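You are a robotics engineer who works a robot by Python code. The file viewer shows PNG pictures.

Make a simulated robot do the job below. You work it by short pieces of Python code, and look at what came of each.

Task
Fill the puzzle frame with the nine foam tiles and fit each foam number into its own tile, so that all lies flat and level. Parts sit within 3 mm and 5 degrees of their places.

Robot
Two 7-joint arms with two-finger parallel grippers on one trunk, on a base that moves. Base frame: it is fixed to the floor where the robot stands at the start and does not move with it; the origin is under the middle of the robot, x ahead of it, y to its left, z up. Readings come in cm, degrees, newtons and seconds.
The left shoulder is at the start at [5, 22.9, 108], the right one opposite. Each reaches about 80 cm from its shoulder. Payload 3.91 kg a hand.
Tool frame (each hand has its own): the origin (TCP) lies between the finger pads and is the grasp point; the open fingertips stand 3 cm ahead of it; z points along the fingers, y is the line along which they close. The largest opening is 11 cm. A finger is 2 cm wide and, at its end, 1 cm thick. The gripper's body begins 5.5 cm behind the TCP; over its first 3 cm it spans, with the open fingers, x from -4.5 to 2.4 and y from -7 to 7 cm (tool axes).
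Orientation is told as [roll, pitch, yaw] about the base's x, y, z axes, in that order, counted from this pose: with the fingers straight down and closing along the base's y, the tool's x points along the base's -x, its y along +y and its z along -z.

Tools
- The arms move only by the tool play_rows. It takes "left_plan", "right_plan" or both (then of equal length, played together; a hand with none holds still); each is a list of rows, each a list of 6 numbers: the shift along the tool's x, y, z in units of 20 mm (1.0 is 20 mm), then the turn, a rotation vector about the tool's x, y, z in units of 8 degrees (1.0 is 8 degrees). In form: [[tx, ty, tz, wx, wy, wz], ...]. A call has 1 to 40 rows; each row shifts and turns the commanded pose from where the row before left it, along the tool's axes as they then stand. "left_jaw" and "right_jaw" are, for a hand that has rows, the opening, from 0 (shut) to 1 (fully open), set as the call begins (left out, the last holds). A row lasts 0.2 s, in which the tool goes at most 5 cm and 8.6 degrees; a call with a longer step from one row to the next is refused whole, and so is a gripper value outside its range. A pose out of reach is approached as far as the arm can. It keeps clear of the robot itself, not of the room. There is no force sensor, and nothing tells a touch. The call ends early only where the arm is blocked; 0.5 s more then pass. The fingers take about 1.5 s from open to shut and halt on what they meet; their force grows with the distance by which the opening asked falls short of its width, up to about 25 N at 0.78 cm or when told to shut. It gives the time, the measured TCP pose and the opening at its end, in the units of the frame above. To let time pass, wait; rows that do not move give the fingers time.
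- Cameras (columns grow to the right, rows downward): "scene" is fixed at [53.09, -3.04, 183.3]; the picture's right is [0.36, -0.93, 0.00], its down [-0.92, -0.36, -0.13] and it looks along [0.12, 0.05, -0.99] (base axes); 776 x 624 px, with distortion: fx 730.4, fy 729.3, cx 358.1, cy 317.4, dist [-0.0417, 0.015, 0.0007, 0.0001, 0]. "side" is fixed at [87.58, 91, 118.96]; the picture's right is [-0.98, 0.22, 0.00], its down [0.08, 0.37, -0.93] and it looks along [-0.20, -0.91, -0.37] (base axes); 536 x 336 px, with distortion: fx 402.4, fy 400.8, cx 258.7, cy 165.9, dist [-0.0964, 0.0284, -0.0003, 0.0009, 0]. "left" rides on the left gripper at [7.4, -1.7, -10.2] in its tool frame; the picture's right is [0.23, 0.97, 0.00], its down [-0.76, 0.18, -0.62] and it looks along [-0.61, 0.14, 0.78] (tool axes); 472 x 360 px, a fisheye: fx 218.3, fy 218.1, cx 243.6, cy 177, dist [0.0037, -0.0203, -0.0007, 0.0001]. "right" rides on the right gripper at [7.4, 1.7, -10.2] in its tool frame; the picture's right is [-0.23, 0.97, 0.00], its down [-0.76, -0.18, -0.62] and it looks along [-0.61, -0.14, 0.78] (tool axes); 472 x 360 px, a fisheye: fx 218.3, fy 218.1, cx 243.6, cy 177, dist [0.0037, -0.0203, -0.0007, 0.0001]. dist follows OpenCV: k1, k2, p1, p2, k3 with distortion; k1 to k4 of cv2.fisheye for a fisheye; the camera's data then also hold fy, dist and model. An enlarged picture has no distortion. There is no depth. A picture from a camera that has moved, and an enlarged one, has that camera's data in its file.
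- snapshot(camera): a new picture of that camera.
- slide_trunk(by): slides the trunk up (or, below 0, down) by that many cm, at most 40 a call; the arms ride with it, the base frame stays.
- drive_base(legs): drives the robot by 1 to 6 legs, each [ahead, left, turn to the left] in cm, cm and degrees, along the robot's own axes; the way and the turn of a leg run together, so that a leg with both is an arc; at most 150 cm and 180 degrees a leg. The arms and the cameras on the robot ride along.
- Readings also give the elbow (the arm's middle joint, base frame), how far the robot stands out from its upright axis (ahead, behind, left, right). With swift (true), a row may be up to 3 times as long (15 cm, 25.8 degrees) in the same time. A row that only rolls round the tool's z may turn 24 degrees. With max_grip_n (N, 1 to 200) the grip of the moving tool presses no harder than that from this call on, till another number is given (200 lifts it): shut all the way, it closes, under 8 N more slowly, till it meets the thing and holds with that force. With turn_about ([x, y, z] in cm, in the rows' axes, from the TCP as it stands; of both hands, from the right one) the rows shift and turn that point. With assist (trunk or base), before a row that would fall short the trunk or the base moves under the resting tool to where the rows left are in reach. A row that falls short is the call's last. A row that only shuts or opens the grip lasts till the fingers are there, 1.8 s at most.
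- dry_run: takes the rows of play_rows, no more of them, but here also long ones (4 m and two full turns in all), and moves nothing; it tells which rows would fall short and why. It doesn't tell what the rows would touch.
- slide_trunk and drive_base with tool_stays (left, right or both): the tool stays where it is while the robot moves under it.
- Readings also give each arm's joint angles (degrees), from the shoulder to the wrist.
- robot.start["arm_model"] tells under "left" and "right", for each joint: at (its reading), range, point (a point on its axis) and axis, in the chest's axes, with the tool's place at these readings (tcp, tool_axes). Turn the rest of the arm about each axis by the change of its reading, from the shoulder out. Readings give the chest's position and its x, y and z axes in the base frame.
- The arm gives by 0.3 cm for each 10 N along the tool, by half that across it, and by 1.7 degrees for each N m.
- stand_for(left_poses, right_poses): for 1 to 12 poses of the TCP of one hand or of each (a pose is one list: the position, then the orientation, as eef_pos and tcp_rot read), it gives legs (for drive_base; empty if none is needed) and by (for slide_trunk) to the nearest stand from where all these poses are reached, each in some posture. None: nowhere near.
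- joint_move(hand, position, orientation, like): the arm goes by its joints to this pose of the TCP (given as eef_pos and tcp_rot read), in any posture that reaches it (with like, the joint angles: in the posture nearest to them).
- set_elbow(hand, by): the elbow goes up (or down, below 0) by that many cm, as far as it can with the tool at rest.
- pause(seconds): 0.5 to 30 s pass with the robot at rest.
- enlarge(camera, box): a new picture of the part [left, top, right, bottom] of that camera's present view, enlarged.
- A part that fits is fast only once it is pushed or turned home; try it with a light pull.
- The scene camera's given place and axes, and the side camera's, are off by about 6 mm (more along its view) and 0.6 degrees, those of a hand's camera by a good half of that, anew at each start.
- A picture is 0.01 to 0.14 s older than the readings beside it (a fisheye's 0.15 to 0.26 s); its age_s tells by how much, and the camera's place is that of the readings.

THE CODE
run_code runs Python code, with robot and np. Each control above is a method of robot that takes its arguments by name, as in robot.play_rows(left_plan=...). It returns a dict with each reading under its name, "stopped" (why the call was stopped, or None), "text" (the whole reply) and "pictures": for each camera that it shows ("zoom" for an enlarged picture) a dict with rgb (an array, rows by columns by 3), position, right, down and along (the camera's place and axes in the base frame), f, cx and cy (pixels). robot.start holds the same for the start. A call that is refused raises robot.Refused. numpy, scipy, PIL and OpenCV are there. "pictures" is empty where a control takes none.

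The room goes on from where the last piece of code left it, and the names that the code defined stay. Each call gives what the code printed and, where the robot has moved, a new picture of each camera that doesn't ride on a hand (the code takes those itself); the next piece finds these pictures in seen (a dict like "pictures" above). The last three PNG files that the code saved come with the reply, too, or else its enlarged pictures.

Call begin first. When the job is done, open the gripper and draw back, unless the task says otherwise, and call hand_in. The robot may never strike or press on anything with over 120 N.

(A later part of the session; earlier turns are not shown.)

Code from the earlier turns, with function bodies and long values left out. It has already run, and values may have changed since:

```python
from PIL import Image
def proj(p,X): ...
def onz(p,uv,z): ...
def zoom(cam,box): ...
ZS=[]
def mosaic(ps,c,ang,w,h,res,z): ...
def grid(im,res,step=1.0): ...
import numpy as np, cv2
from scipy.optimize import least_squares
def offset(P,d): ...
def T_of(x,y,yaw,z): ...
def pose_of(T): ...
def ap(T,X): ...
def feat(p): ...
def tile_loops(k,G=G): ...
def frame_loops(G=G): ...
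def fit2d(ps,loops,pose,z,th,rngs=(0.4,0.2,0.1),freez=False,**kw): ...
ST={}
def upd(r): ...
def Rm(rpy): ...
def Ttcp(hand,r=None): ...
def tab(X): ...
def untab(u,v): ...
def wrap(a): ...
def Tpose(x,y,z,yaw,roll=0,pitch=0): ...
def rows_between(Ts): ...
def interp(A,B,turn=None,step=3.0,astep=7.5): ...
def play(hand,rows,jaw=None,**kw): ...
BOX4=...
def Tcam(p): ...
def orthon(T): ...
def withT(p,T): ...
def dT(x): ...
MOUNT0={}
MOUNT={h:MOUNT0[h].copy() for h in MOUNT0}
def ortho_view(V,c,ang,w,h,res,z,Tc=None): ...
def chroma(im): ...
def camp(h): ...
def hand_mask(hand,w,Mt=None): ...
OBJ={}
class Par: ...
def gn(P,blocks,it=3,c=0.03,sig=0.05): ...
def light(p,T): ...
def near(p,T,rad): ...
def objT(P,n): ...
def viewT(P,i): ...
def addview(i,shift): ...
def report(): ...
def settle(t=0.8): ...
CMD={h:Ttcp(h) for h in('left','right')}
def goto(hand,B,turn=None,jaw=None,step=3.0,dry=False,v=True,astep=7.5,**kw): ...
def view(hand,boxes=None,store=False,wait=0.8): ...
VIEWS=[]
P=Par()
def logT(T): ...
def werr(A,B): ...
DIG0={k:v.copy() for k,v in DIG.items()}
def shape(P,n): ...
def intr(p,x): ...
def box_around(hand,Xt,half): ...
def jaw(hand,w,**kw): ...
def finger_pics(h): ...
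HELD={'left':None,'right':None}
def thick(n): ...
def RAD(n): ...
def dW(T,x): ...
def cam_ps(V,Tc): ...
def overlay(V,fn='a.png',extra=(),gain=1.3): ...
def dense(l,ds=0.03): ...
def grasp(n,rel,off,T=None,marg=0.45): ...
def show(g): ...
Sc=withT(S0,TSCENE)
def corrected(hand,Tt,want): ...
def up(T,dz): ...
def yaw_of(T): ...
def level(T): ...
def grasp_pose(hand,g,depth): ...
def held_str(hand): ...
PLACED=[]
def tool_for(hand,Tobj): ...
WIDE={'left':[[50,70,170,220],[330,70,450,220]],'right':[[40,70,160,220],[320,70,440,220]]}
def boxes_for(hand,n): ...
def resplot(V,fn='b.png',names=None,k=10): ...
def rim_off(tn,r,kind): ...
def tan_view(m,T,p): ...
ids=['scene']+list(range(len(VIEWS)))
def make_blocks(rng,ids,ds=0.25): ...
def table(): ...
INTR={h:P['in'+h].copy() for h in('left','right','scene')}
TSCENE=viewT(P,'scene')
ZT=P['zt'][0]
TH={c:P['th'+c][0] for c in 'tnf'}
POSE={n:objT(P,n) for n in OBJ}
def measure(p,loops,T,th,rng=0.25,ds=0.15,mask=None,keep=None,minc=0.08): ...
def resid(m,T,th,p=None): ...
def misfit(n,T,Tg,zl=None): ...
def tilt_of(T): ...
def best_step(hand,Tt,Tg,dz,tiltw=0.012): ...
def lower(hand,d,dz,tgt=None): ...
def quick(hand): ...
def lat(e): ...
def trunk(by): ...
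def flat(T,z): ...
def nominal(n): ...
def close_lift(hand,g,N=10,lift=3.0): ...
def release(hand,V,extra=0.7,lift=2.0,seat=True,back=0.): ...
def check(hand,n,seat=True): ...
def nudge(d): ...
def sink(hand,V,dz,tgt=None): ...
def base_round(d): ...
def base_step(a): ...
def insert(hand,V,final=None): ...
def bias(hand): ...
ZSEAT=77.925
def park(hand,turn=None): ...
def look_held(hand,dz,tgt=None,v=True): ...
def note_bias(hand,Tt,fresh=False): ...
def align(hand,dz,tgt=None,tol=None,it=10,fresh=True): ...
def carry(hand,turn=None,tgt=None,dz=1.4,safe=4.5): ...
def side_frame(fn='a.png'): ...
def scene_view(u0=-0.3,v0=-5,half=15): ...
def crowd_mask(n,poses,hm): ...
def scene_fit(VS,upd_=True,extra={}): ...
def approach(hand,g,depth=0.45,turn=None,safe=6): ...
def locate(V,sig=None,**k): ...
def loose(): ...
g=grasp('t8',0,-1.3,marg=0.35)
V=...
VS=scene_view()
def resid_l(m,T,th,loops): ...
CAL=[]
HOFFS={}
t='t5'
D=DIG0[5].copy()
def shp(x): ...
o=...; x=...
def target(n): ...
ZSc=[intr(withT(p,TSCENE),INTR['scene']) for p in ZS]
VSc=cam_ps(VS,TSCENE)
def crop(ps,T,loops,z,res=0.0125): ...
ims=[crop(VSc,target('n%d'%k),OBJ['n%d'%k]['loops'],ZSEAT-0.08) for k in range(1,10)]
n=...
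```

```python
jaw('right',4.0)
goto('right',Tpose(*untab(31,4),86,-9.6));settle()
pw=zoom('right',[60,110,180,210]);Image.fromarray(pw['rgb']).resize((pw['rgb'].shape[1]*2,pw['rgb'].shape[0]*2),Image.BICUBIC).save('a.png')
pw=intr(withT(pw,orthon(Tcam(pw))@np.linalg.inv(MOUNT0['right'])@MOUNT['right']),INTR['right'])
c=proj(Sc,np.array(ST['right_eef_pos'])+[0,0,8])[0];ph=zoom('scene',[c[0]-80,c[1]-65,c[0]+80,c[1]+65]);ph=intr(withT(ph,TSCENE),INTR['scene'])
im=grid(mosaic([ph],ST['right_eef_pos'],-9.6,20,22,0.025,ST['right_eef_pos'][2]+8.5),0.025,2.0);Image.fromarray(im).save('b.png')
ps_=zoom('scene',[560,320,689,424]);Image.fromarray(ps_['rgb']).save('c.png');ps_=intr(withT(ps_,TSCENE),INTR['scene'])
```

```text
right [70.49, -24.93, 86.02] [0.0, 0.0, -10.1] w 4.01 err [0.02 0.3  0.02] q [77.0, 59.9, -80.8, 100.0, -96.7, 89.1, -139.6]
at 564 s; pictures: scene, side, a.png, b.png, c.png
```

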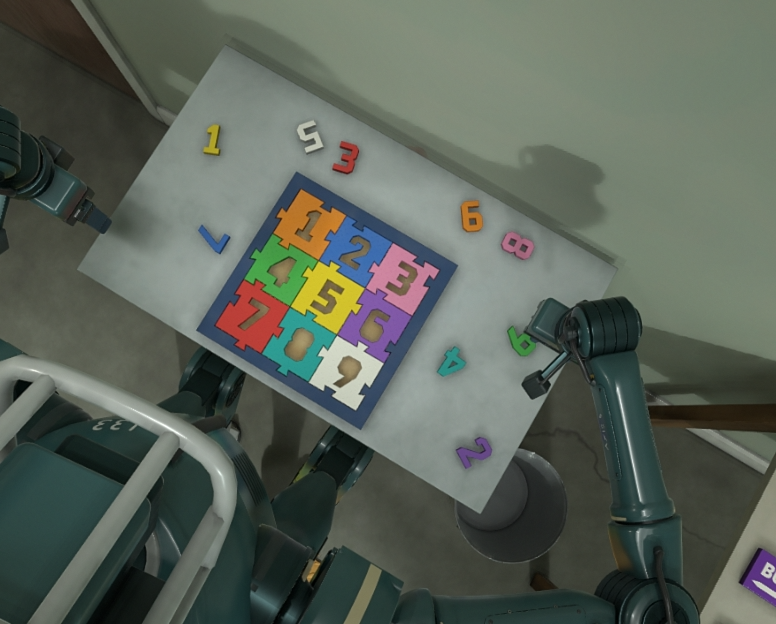

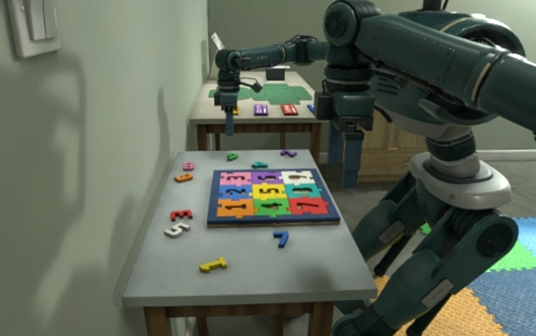

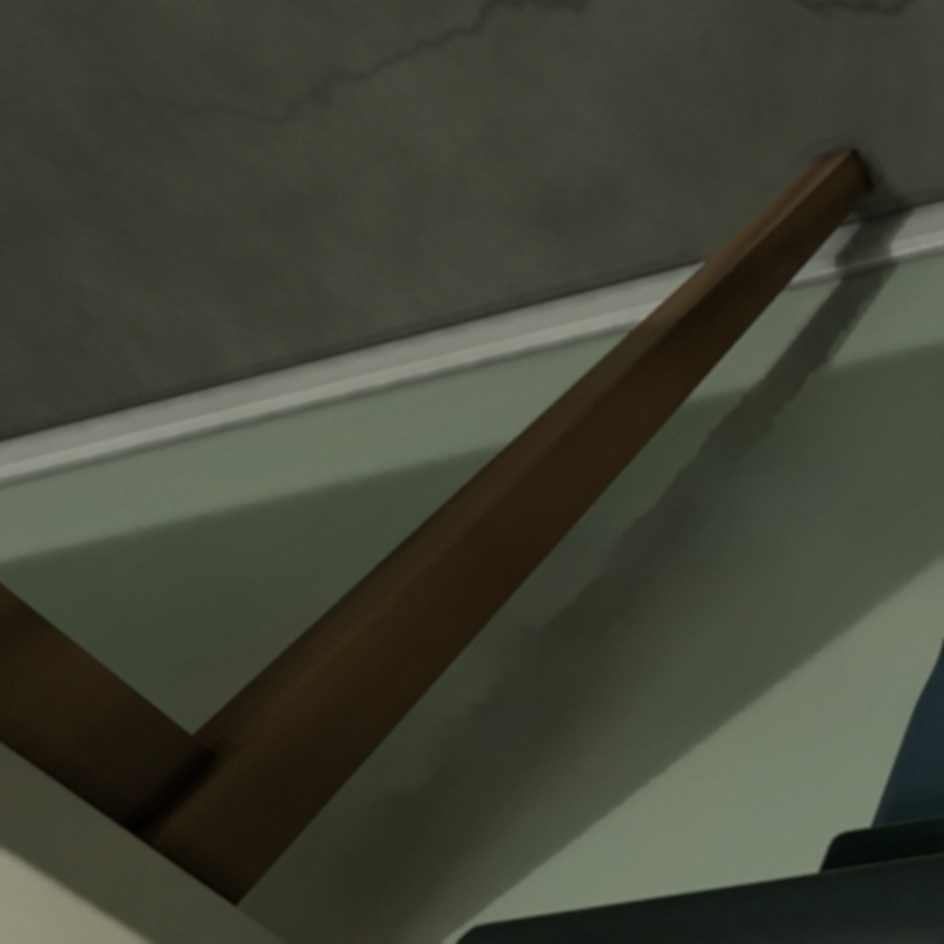

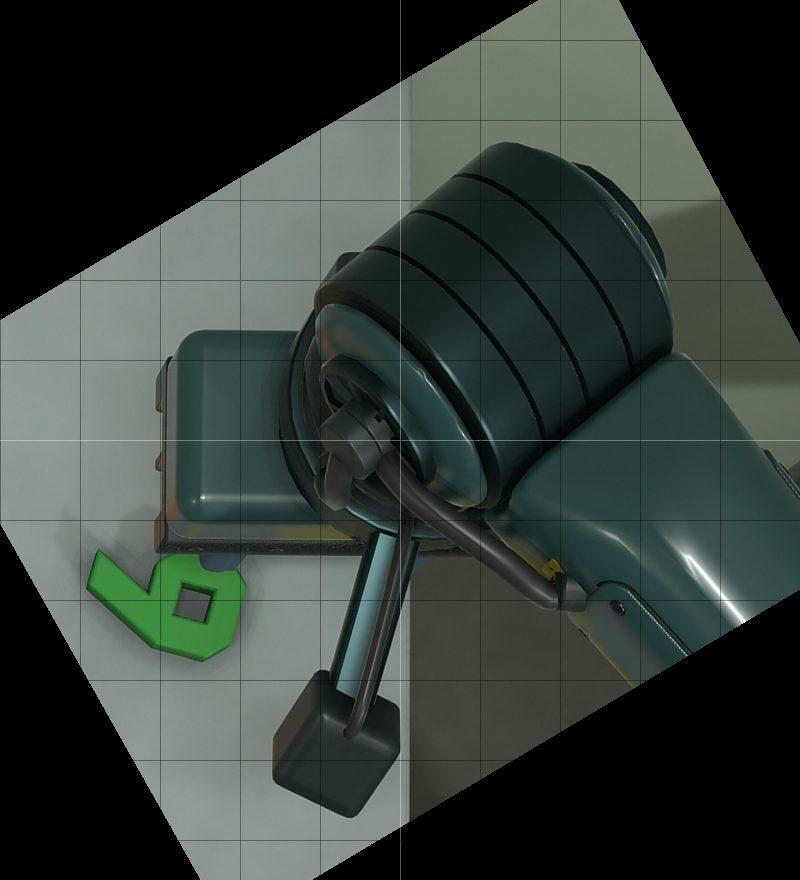

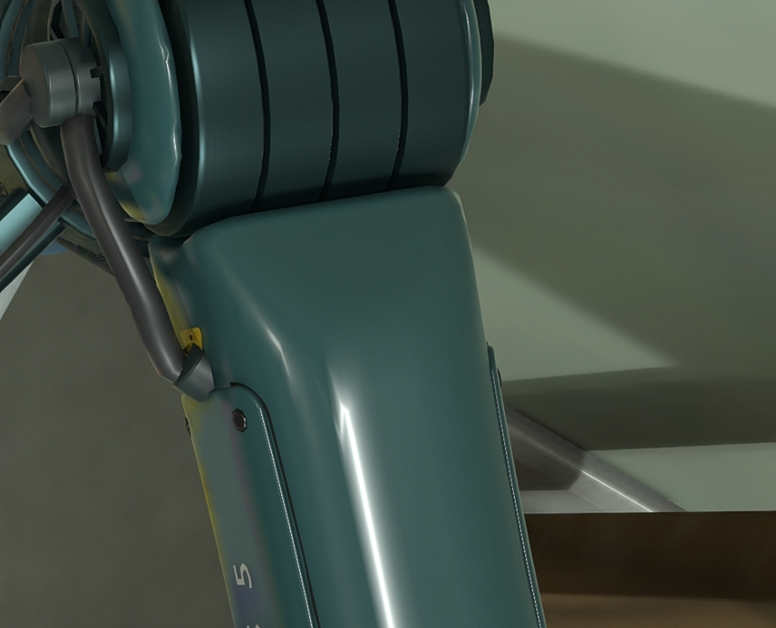

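```python
for z in(0,5,8,10,12,15):
    print(z,tab(onz(pw,[(2,242),(315,166.5),(465,127.5)],z))[:,:2].round(1).tolist(),tab(onz(ps_,[(92,162),(465,383),(685,510)],z))[:,:2].round(1).tolist())
def wall_reach(g):
    W=POSE[g['n']]@g['Tg'];pts=np.array([[2.4,5.7],[2.4,-5.7],[-2.4,5.7],[-2.4,-5.7],[-4.5,2.5],[-4.5,-2.5],[9.3,3.3],[9.3,-3.3]])
    v=tab(ap(W,np.c_[pts,np.zeros(len(pts))]))[:,1].max();return max(v,tab(W[:3,3])[0,1]+4.7)
def best_off(n,rel):
    gs=[grasp(n,rel,o,marg=0.5) for o in np.arange(-1.8,1.81,0.1)];sc=[(min(g['ov'][1],0.8)-max(g['ov'][0],-0.8))-0.15*abs(o)-5*g['safe'] for g,o in zip(gs,np.arange(-1.8,1.81,0.1))];i=int(np.argmax(sc));return gs[i],np.arange(-1.8,1.81,0.1)[i]
for k in range(1,10):
    for rel in(0,90,180,-90):
        g,o=best_off('n%d'%k,rel);print('n%d rel %4d off %.1f w %.2f ov %s room %s handyaw %.0f placeyaw %.0f wall %.1f'%(k,rel,o,g['w'],g['ov'],g['room'],g['yaw'],wrap(-9.8+rel),wall_reach(g)))
```

```text
0 [[174.5, 24.2], [98.8, 24.8], [67.3, 24.5]] [[51.5, 24.2], [69.5, 24.0], [80.0, 24.0]]
5 [[167.0, 22.8], [95.2, 23.3], [65.3, 23.0]] [[50.4, 23.1], [68.0, 22.9], [78.2, 22.9]]
8 [[162.4, 21.9], [93.0, 22.4], [64.1, 22.2]] [[49.7, 22.4], [67.0, 22.2], [77.1, 22.2]]
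10 [[159.4, 21.4], [91.6, 21.8], [63.3, 21.6]] [[49.3, 21.9], [66.4, 21.8], [76.3, 21.8]]
12 [[156.4, 20.8], [90.1, 21.2], [62.5, 21.0]] [[48.9, 21.5], [65.8, 21.3], [75.6, 21.3]]
15 [[151.9, 19.9], [87.9, 20.4], [61.3, 20.1]] [[48.2, 20.8], [64.8, 20.7], [74.4, 20.7]]
n1 rel    0 off -1.5 w 2.38 ov [-0.78  0.08] room {} handyaw 12 placeyaw -10 wall 10.3
n1 rel   90 off 0.0 w 4.59 ov [-0.49  0.41] room {} handyaw 102 placeyaw 80 wall 13.1
n1 rel  180 off 1.5 w 2.38 ov [-0.08  0.78] room {} handyaw -168 placeyaw 170 wall 15.1
n1 rel  -90 off 0.0 w 4.59 ov [-0.41  0.49] room {} handyaw -78 placeyaw -100 wall 12.8
n2 rel    0 off 0.9 w 2.99 ov [-0.09  0.79] room {} handyaw -41 placeyaw -10 wall -8.0
n2 rel   90 off 0.0 w 4.58 ov [-0.89  0.91] room {} handyaw 49 placeyaw 80 wall -7.8
n2 rel  180 off -0.9 w 2.99 ov [-0.79  0.09] room {} handyaw 139 placeyaw 170 wall -3.5
n2 rel  -90 off 0.0 w 4.58 ov [-0.91  0.89] room {} handyaw -131 placeyaw -100 wall -6.2
n3 rel    0 off 0.0 w 2.17 ov [-0.44  0.42] room {} handyaw 4 placeyaw -10 wall 19.4
n3 rel   90 off 0.0 w 4.55 ov [-0.9  1. ] room {} handyaw 94 placeyaw 80 wall 20.5
n3 rel  180 off 0.0 w 2.17 ov [-0.42  0.44] room {} handyaw -176 placeyaw 170 wall 24.3
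n3 rel  -90 off 0.0 w 4.55 ov [-1.   0.9] room {} handyaw -86 placeyaw -100 wall 20.5
n4 rel    0 off -0.5 w 3.28 ov [-0.77  0.07] room {} handyaw 166 placeyaw -10 wall 5.5
n4 rel   90 off -0.4 w 4.58 ov [-0.74  0.23] room {} handyaw -104 placeyaw 80 wall 1.4
n4 rel  180 off 0.5 w 3.28 ov [-0.07  0.77] room {} handyaw -14 placeyaw 170 wall 0.7
n4 rel  -90 off 0.4 w 4.58 ov [-0.23  0.74] room {} handyaw 76 placeyaw -100 wall 1.4
n5 rel    0 off 1.0 w 2.78 ov [-0.99  0.98] room {} handyaw -138 placeyaw -10 wall 22.2
n5 rel   90 off 0.0 w 4.57 ov [-0.93  0.38] room {} handyaw -48 placeyaw 80 wall 19.8
n5 rel  180 off -1.0 w 2.78 ov [-0.98  0.99] room {} handyaw 42 placeyaw 170 wall 19.7
n5 rel  -90 off 0.0 w 4.57 ov [-0.38  0.93] room {} handyaw 132 placeyaw -100 wall 23.7
n6 rel    0 off -0.9 w 2.97 ov [-0.8   0.79] room {} handyaw 25 placeyaw -10 wall 20.7
n6 rel   90 off 0.0 w 4.58 ov [-0.88  0.9 ] room {} handyaw 115 placeyaw 80 wall 24.3
n6 rel  180 off 0.9 w 2.97 ov [-0.79  0.8 ] room {} handyaw -155 placeyaw 170 wall 25.0
n6 rel  -90 off 0.0 w 4.58 ov [-0.9   0.88] room {} handyaw -65 placeyaw -100 wall 22.3
n7 rel    0 off 1.5 w 3.00 ov [-0.04  0.75] room {} handyaw -100 placeyaw -10 wall -0.8
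n7 rel   90 off 0.5 w 4.59 ov [-0.65  0.43] room {} handyaw -10 placeyaw 80 wall -1.3
n7 rel  180 off -1.5 w 3.00 ov [-0.75  0.04] room {} handyaw 80 placeyaw 170 wall -0.8
n7 rel  -90 off -0.5 w 4.59 ov [-0.43  0.65] room {} handyaw 170 placeyaw -100 wall 3.3
n8 rel    0 off 0.0 w 3.01 ov [-0.98  0.97] room {} handyaw -97 placeyaw -10 wall 21.6
n8 rel   90 off 0.0 w 4.60 ov [-0.9  0.9] room {} handyaw -7 placeyaw 80 wall 20.5
n8 rel  180 off 0.0 w 3.01 ov [-0.97  0.98] room {} handyaw 83 placeyaw 170 wall 21.6
n8 rel  -90 off 0.0 w 4.60 ov [-0.9  0.9] room {} handyaw 173 placeyaw -100 wall 25.3
n9 rel    0 off 0.9 w 2.98 ov [-0.8   0.75] room {} handyaw -116 placeyaw -10 wall 9.4
n9 rel   90 off 0.7 w 4.58 ov [-0.85 -0.  ] room {} handyaw -26 placeyaw 80 wall 9.2
n9 rel  180 off -0.9 w 2.98 ov [-0.75  0.8 ] room {} handyaw 64 placeyaw 170 wall 9.4
n9 rel  -90 off -0.7 w 4.58 ov [0.   0.85] room {} handyaw 154 placeyaw -100 wall 14.1
at 564 s; pictures: none, as the robot has not moved
```

```python
for h,pose in(('right',(6,-3,82.5,-100)),('left',(-3,-4,82.5,80))):
    if h=='left': park('right',turn=90);jaw('left',4.6)
    goto(h,Tpose(*untab(*pose[:2]),pose[2]+3,pose[3]),turn=pose[3]+9.6,v=False);goto(h,Tpose(*untab(*pose[:2]),pose[2],pose[3]),v=False)
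    V=view(h,boxes_for(h,'n'));L=locate(V,loose());note_bias(h,L['Tt'],True);ps=cam_ps(V,L['Tc']);hm=hand_mask(h,V['w']);rs=[]
    for n in PLACED+['f']:
        for p in ps:
            m=measure(p,OBJ[n]['loops'],POSE[n],thick(n),0.09,ds=0.2,mask=hm,keep=(lambda S:S[:,4]==(1 if n=='f' else 0)))
            if m and len(m['S'])>2:
                r=resid(m,POSE[n],thick(n));tn=tan_view(m,POSE[n],p);k=~m['bot'];rs+=[(n,a,-b) for a,b in zip(tn[k],r[k])]
    A=np.array([x[1:] for x in rs]);N=np.array([x[0] for x in rs])
    print(h,[(round(a,1),round(float(np.median(A[(A[:,0]>=a)&(A[:,0]<a+.2),1])),3),round(float(np.std(A[(A[:,0]>=a)&(A[:,0]<a+.2),1])),3)) for a in np.arange(0,1.2,.2) if ((A[:,0]>=a)&(A[:,0]<a+.2)).sum()>10])
    print({n:(int((N==n).sum()),round(float(np.median(A[N==n,1])),3)) for n in sorted(set(N))})
overlay(V)
```

```text
cam [ 0.02 -0.    0.06  0.01 -0.04 -0.01] {'t2': (130, 0.009, 1.0), 't3': (95, 0.007, 1.0), 't5': (121, 0.02, 0.62), 't6': (74, 0.009, 1.0), 'n6': (65, 0.006, 0.98), 't8': (116, 0.01, 0.97), 't9': (61, 0.045, 0.38), 'f': (232, 0.009, 0.99)}
right [(np.float64(0.0), 0.037, 0.019), (np.float64(0.2), 0.01, 0.023), (np.float64(0.4), 0.04, 0.025), (np.float64(0.8), 0.071, 0.021), (np.float64(1.0), 0.074, 0.025)]
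{np.str_('f'): (3, 0.026), np.str_('t1'): (1, 0.039), np.str_('t2'): (185, 0.01), np.str_('t3'): (200, 0.058), np.str_('t4'): (17, 0.042), np.str_('t5'): (268, 0.054), np.str_('t6'): (55, 0.043), np.str_('t7'): (17, 0.072), np.str_('t8'): (195, 0.037), np.str_('t9'): (107, 0.075)}
right [63.59, -22.73, 88.89] [0.2, -0.3, -9.8] w 4.01 err [-0.15  0.35 -0.11] q [76.6, 69.0, -76.7, 117.9, -93.9, 92.6, -131.4]
 cam [-0.    0.16 -0.14  0.16  0.01 -0.02] {'t1': (30, 0.008, 1.0), 't2': (155, 0.005, 1.0), 'n3': (88, 0.009, 0.99), 't4': (108, 0.01, 0.95), 't5': (198, 0.01, 0.73), 'n5': (19, 0.008, 1.0), 't6': (29, 0.003, 0.9), 't7': (32, 0.008, 0.88), 't8': (160, 0.006, 0.99), 't9': (46, 0.006, 0.72), 'f': (290, 0.008, 0.86)}
left [(np.float64(0.0), 0.025, 0.025), (np.float64(0.2), 0.012, 0.01), (np.float64(0.4), 0.024, 0.019), (np.float64(0.6), -0.001, 0.017), (np.float64(0.8), 0.012, 0.021), (np.float64(1.0), 0.034, 0.032)]
{np.str_('f'): (3, 0.021), np.str_('t1'): (102, 0.041), np.str_('t2'): (173, 0.009), np.str_('t3'): (54, 0.059), np.str_('t4'): (55, 0.033), np.str_('t5'): (214, 0.014), np.str_('t6'): (93, 0.009), np.str_('t7'): (80, 0.055), np.str_('t8'): (146, 0.015), np.str_('t9'): (102, 0.029)}
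at 579 s; pictures: scene, side, a.png
```

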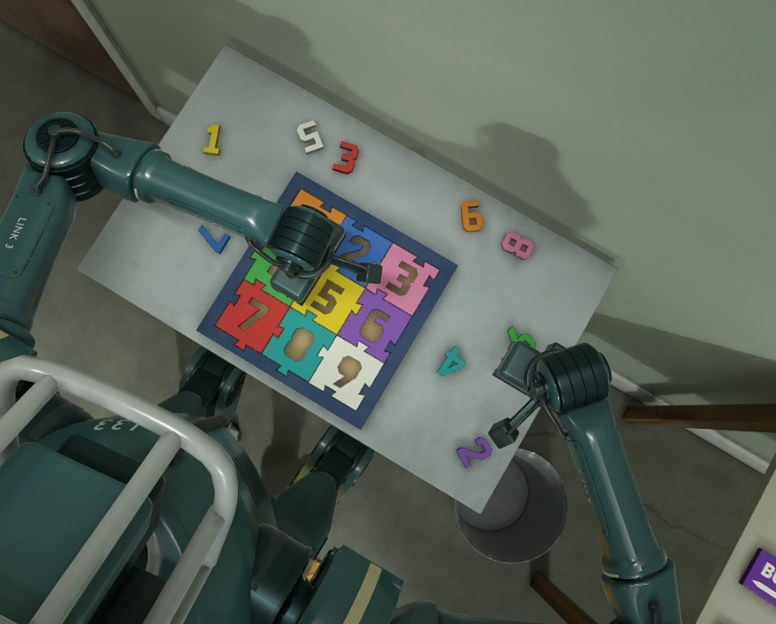

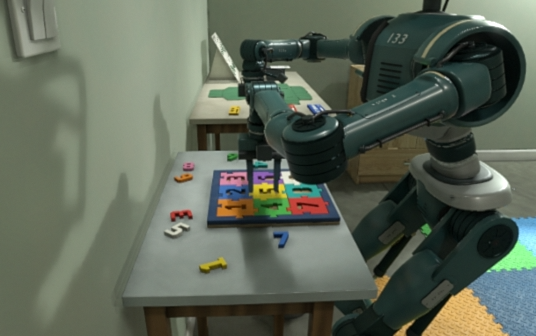

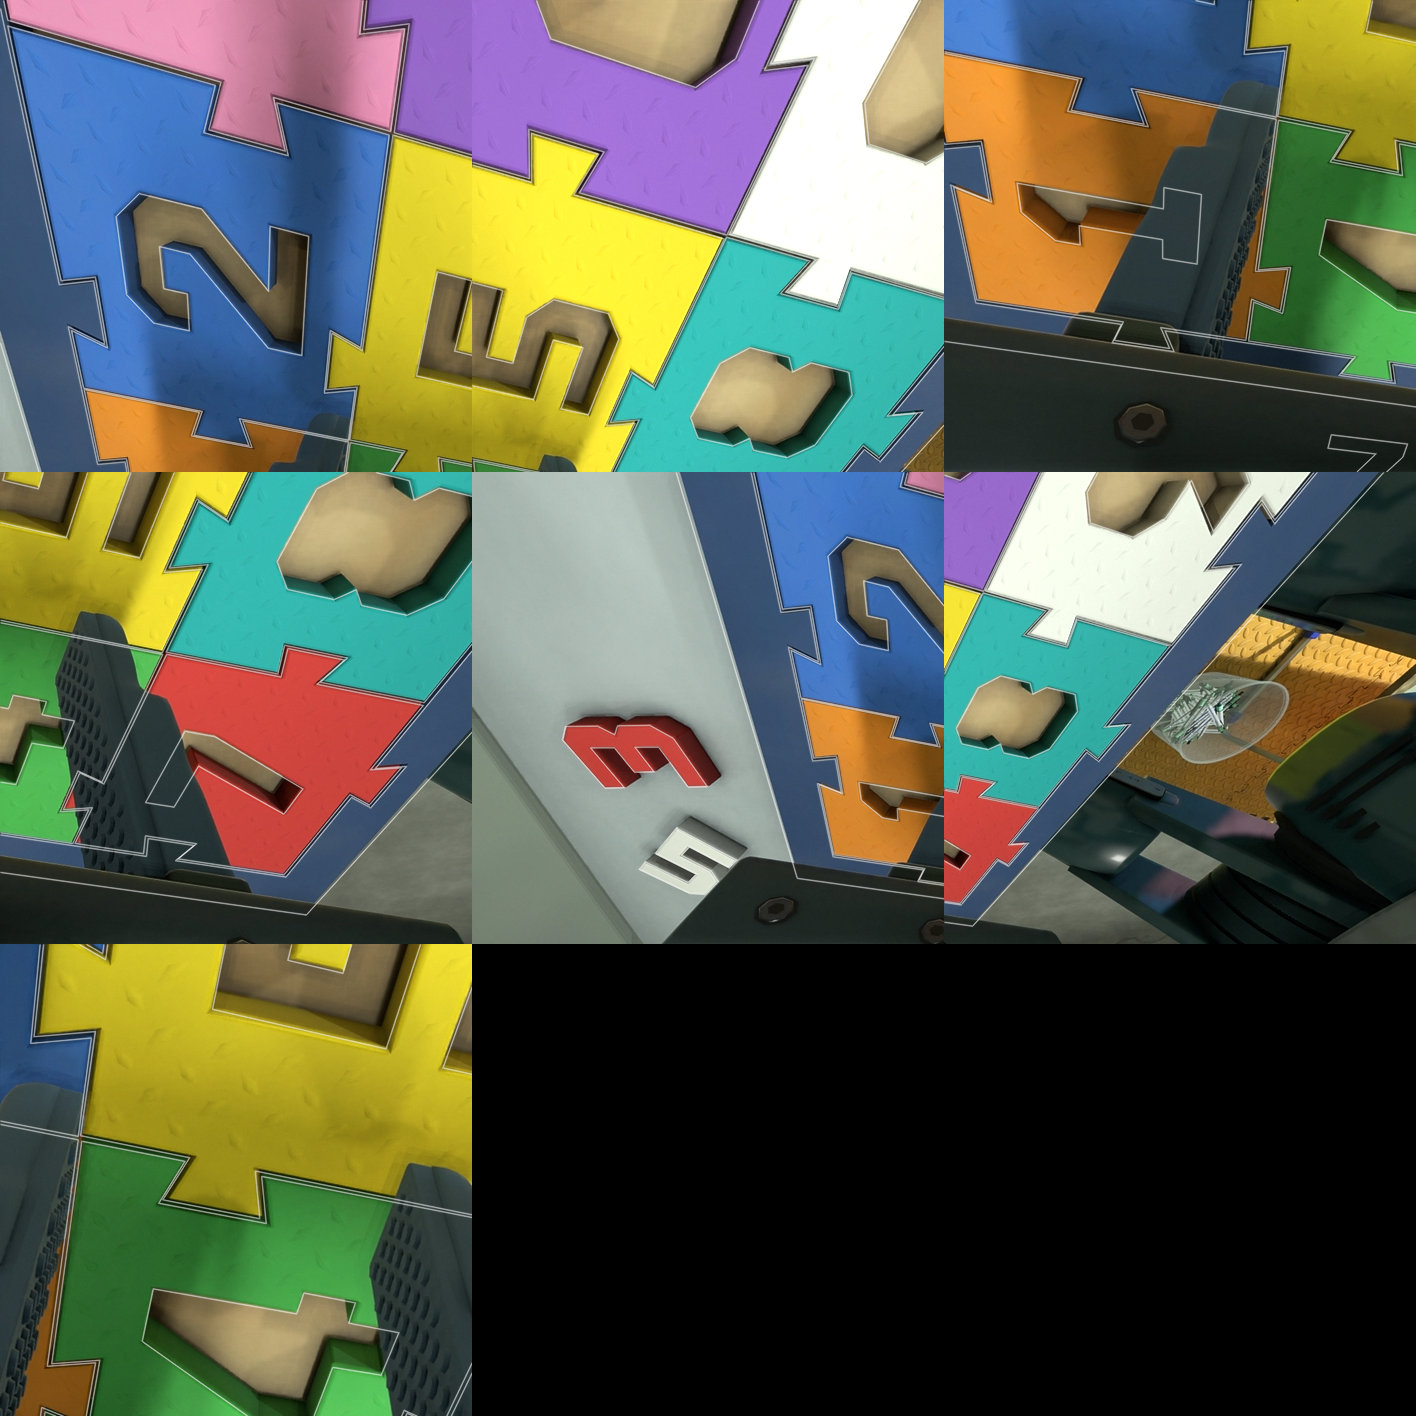

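```python
def boxes_for(hand,n):
    b=BOX4[hand]+WIDE[hand]
    return b+([box_around(hand,[[0,0,2.9]],48),[180,0,310,80]] if n[0]=='n' else [])
def close_lift(hand,g,N=8,lift=3.0):
    n=g['n'];w=jaw(hand,0,max_grip_n=N);settle(0.8);print(' closed',w,ST[hand+'_width'],'expected',round(g['w'],2))
    V=view(hand,boxes_for(hand,n),wait=0);L=locate(V,{**loose(),n:[.15,.15,.008,.15,.15,2]},v=False)
    HELD[hand]=(n,np.linalg.inv(L['Tt'])@POSE[n]);Th=HELD[hand][1].copy();print(' ',held_str(hand),L['q'].get(n),'vs plan',logT(np.linalg.inv(Th)@np.linalg.inv(g['Tg']))[[0,1,5]].round(2));overlay(V,'c.png')
    if n in PLACED: PLACED.remove(n)
    goto(hand,up(CMD[hand],lift),step=0.75,v=False)
    V=view(hand,boxes_for(hand,n));L=locate(V,loose(),hsig=(.1,.1,.03,1,1,1),v=False);s=werr(HELD[hand][1],Th);print('  after lift shift',s.round(2),'w',V['w'],L['q'].get(n))
    if abs(s[:3]).max()<0.08 and abs(s[3:]).max()<1.5: HELD[hand]=(n,Th)
    return V
g=grasp('n5',180,-1.0,marg=0.5);show(g)
goto('left',Tpose(*untab(-15,8),86,42),turn=-38)
V=approach('left',g);overlay(V);resplot(V,names=['n5'])
```

```text
n5 rel 180 w 2.78 overlap [-0.98  0.99] safe 0.1 room {} hand yaw 41.8 at [-14.542  13.78 ]
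left [82.16, 19.54, 86.3] [0.3, 0.1, 42.0] w 4.61 err [0.07 0.08 0.3 ] q [79.3, 32.5, -81.1, 88.2, -98.9, 93.0, -73.8]
left [87.66, 18.14, 85.74] [0.4, 0.4, 42.2] w 3.84 err [-0.05  0.1   0.24] q [80.4, 24.3, -81.5, 69.6, -99.4, 91.5, -83.9]
 hover err [ 0.06 -0.13  0.08  0.17  0.28  0.58] w 3.84 (439, 0.012, 0.76)
 grip err [ 0.11 -0.09 -0.03  0.02  0.34 -0.04] (402, 0.018, 0.72)
at 585 s; pictures: scene, side, a.png, b.png
```

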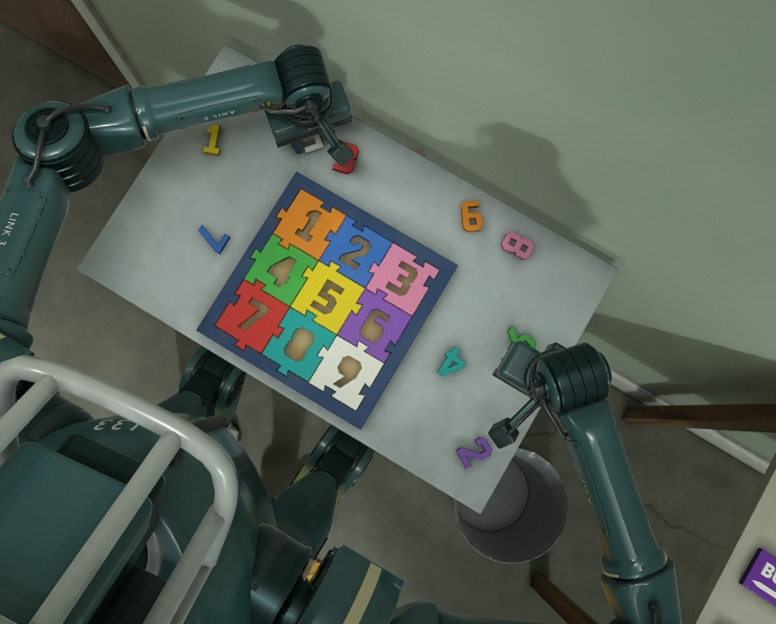

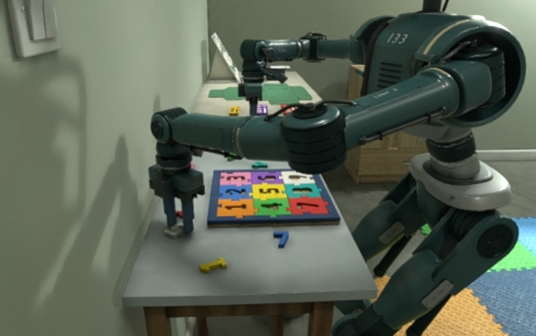

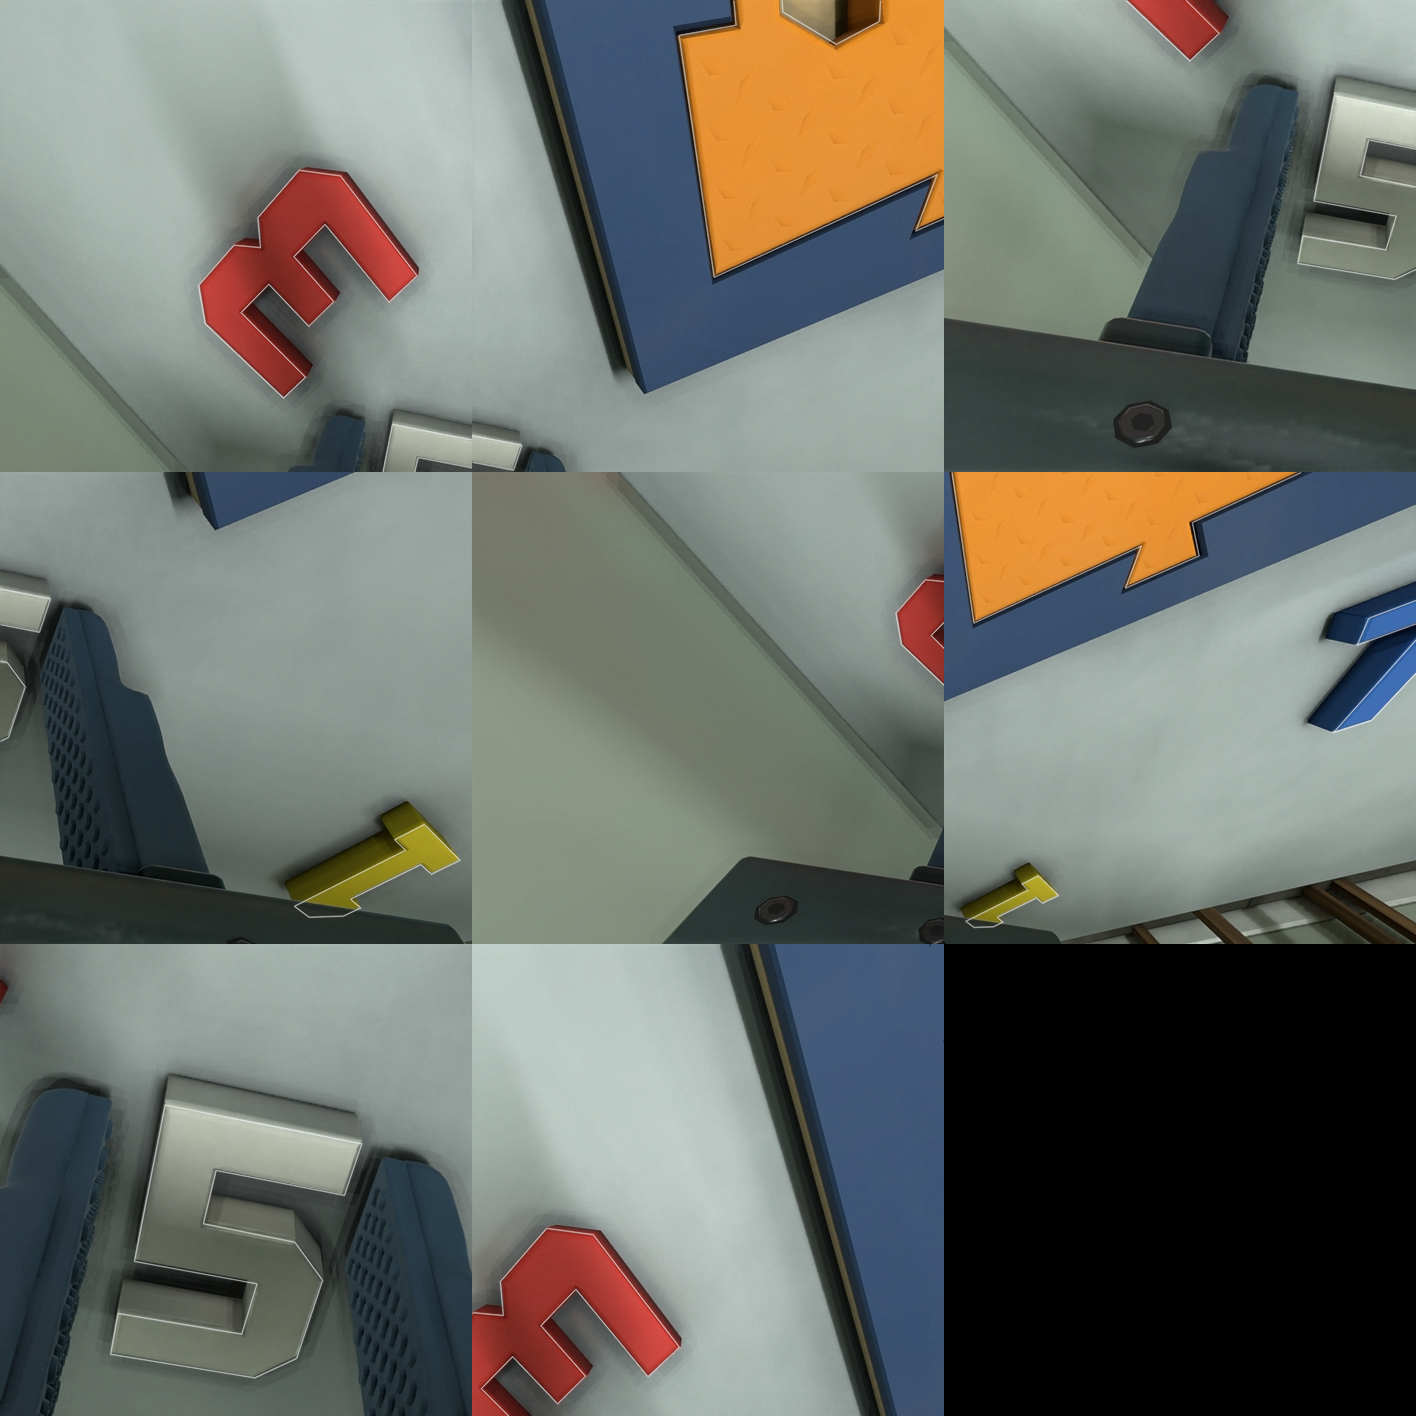

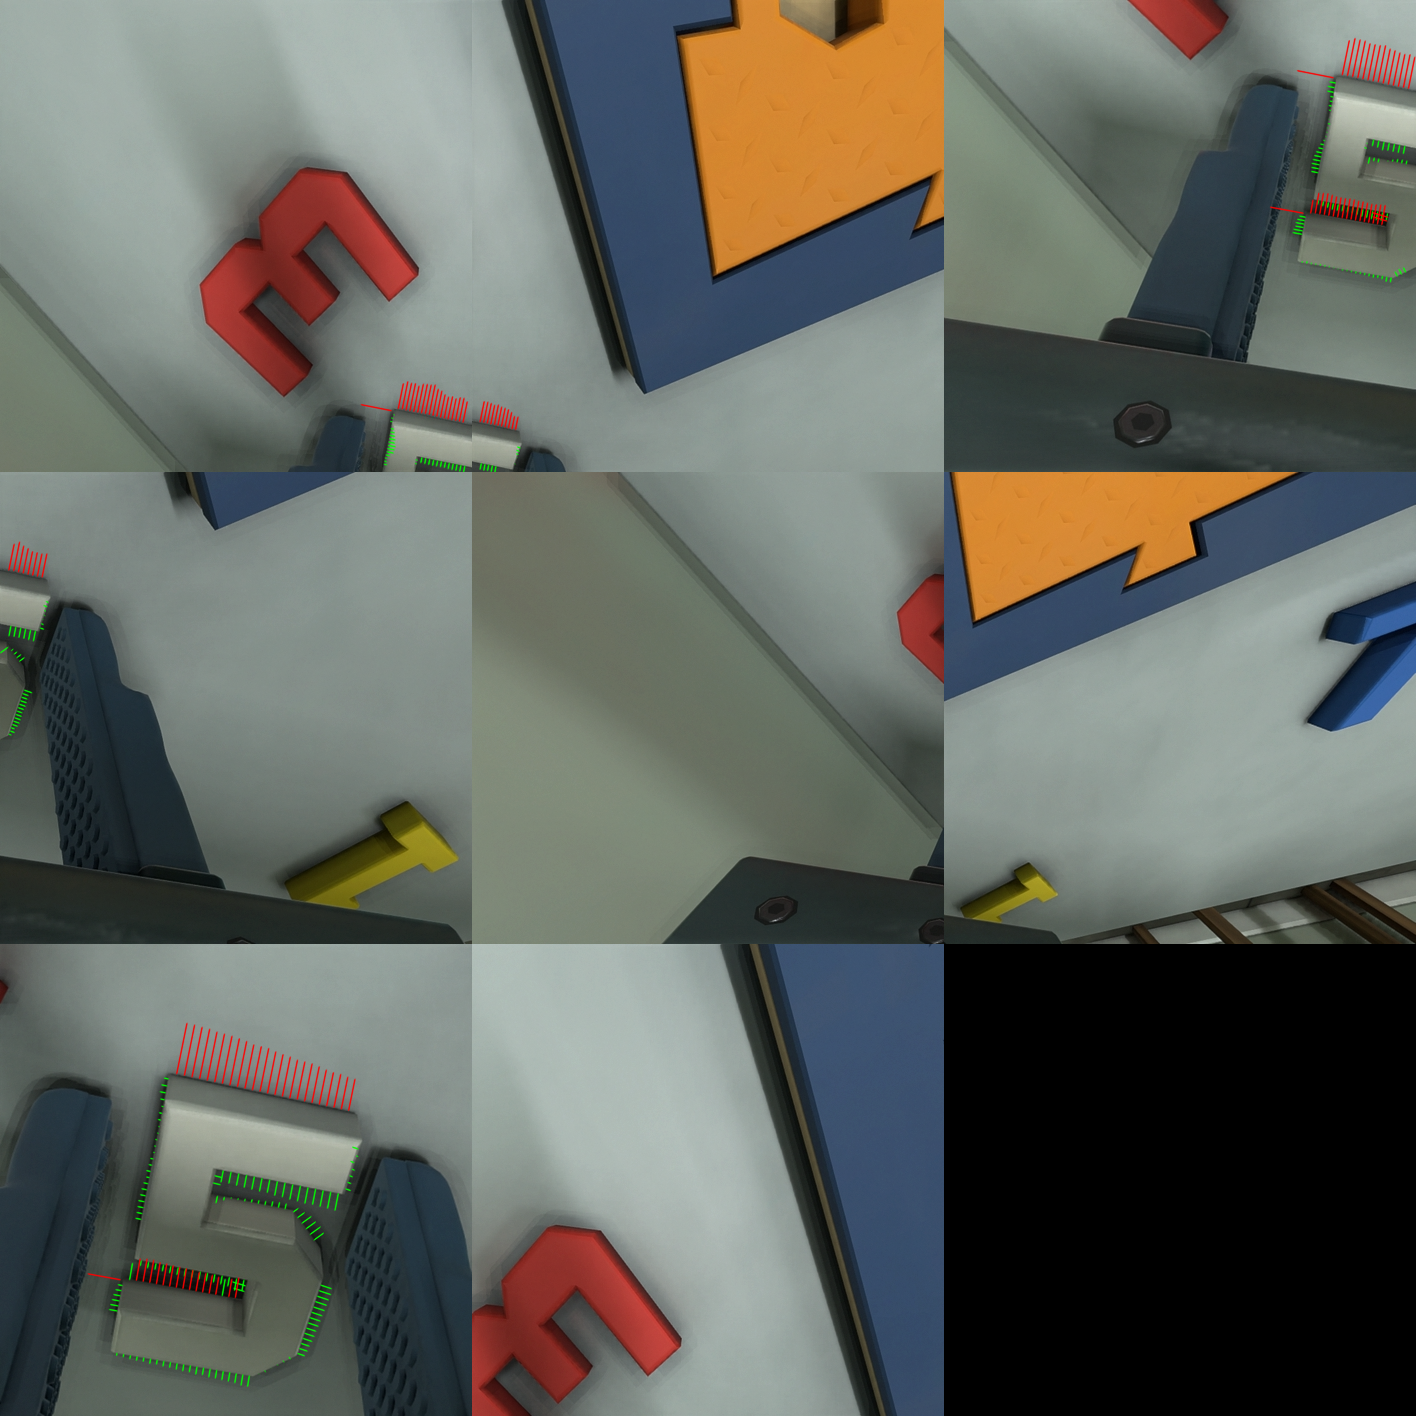

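```python
V=close_lift('left',g,lift=4)
def refit_held(hand,u,v,yaw,turn=None,z=84.0):
    goto(hand,Tpose(*untab(u,v),z,yaw),turn,v=False);n,Th=HELD[hand]
    V=view(hand,boxes_for(hand,n));L=locate(V,loose(),hsig=(.1,.1,.008,.2,.2,1.5),v=False);print('  refit shift',werr(HELD[hand][1],Th).round(3),L['q'].get(n),held_str(hand));return V
V=refit_held('left',-1,3,100,turn=58);overlay(V);resplot(V,names=['n5'])
```

```text
closed 2.77 2.73 expected 2.78
  n5 in hand at [-1.059 -0.018  2.473] tilt [0.11 0.25] (233, 0.029, 0.66) vs plan [-0.    0.05  0.12]
  after lift shift [ 0.05 -0.03 -0.05 -0.31  0.81  0.38] w 2.73 (135, 0.018, 0.99)
  refit shift [ 0.007  0.007 -0.006 -0.002 -0.121  0.086] (232, 0.021, 0.78) n5 in hand at [-1.051 -0.011  2.467] tilt [0.23 0.25]
at 593 s; pictures: scene, side, c.png, a.png, b.png
```

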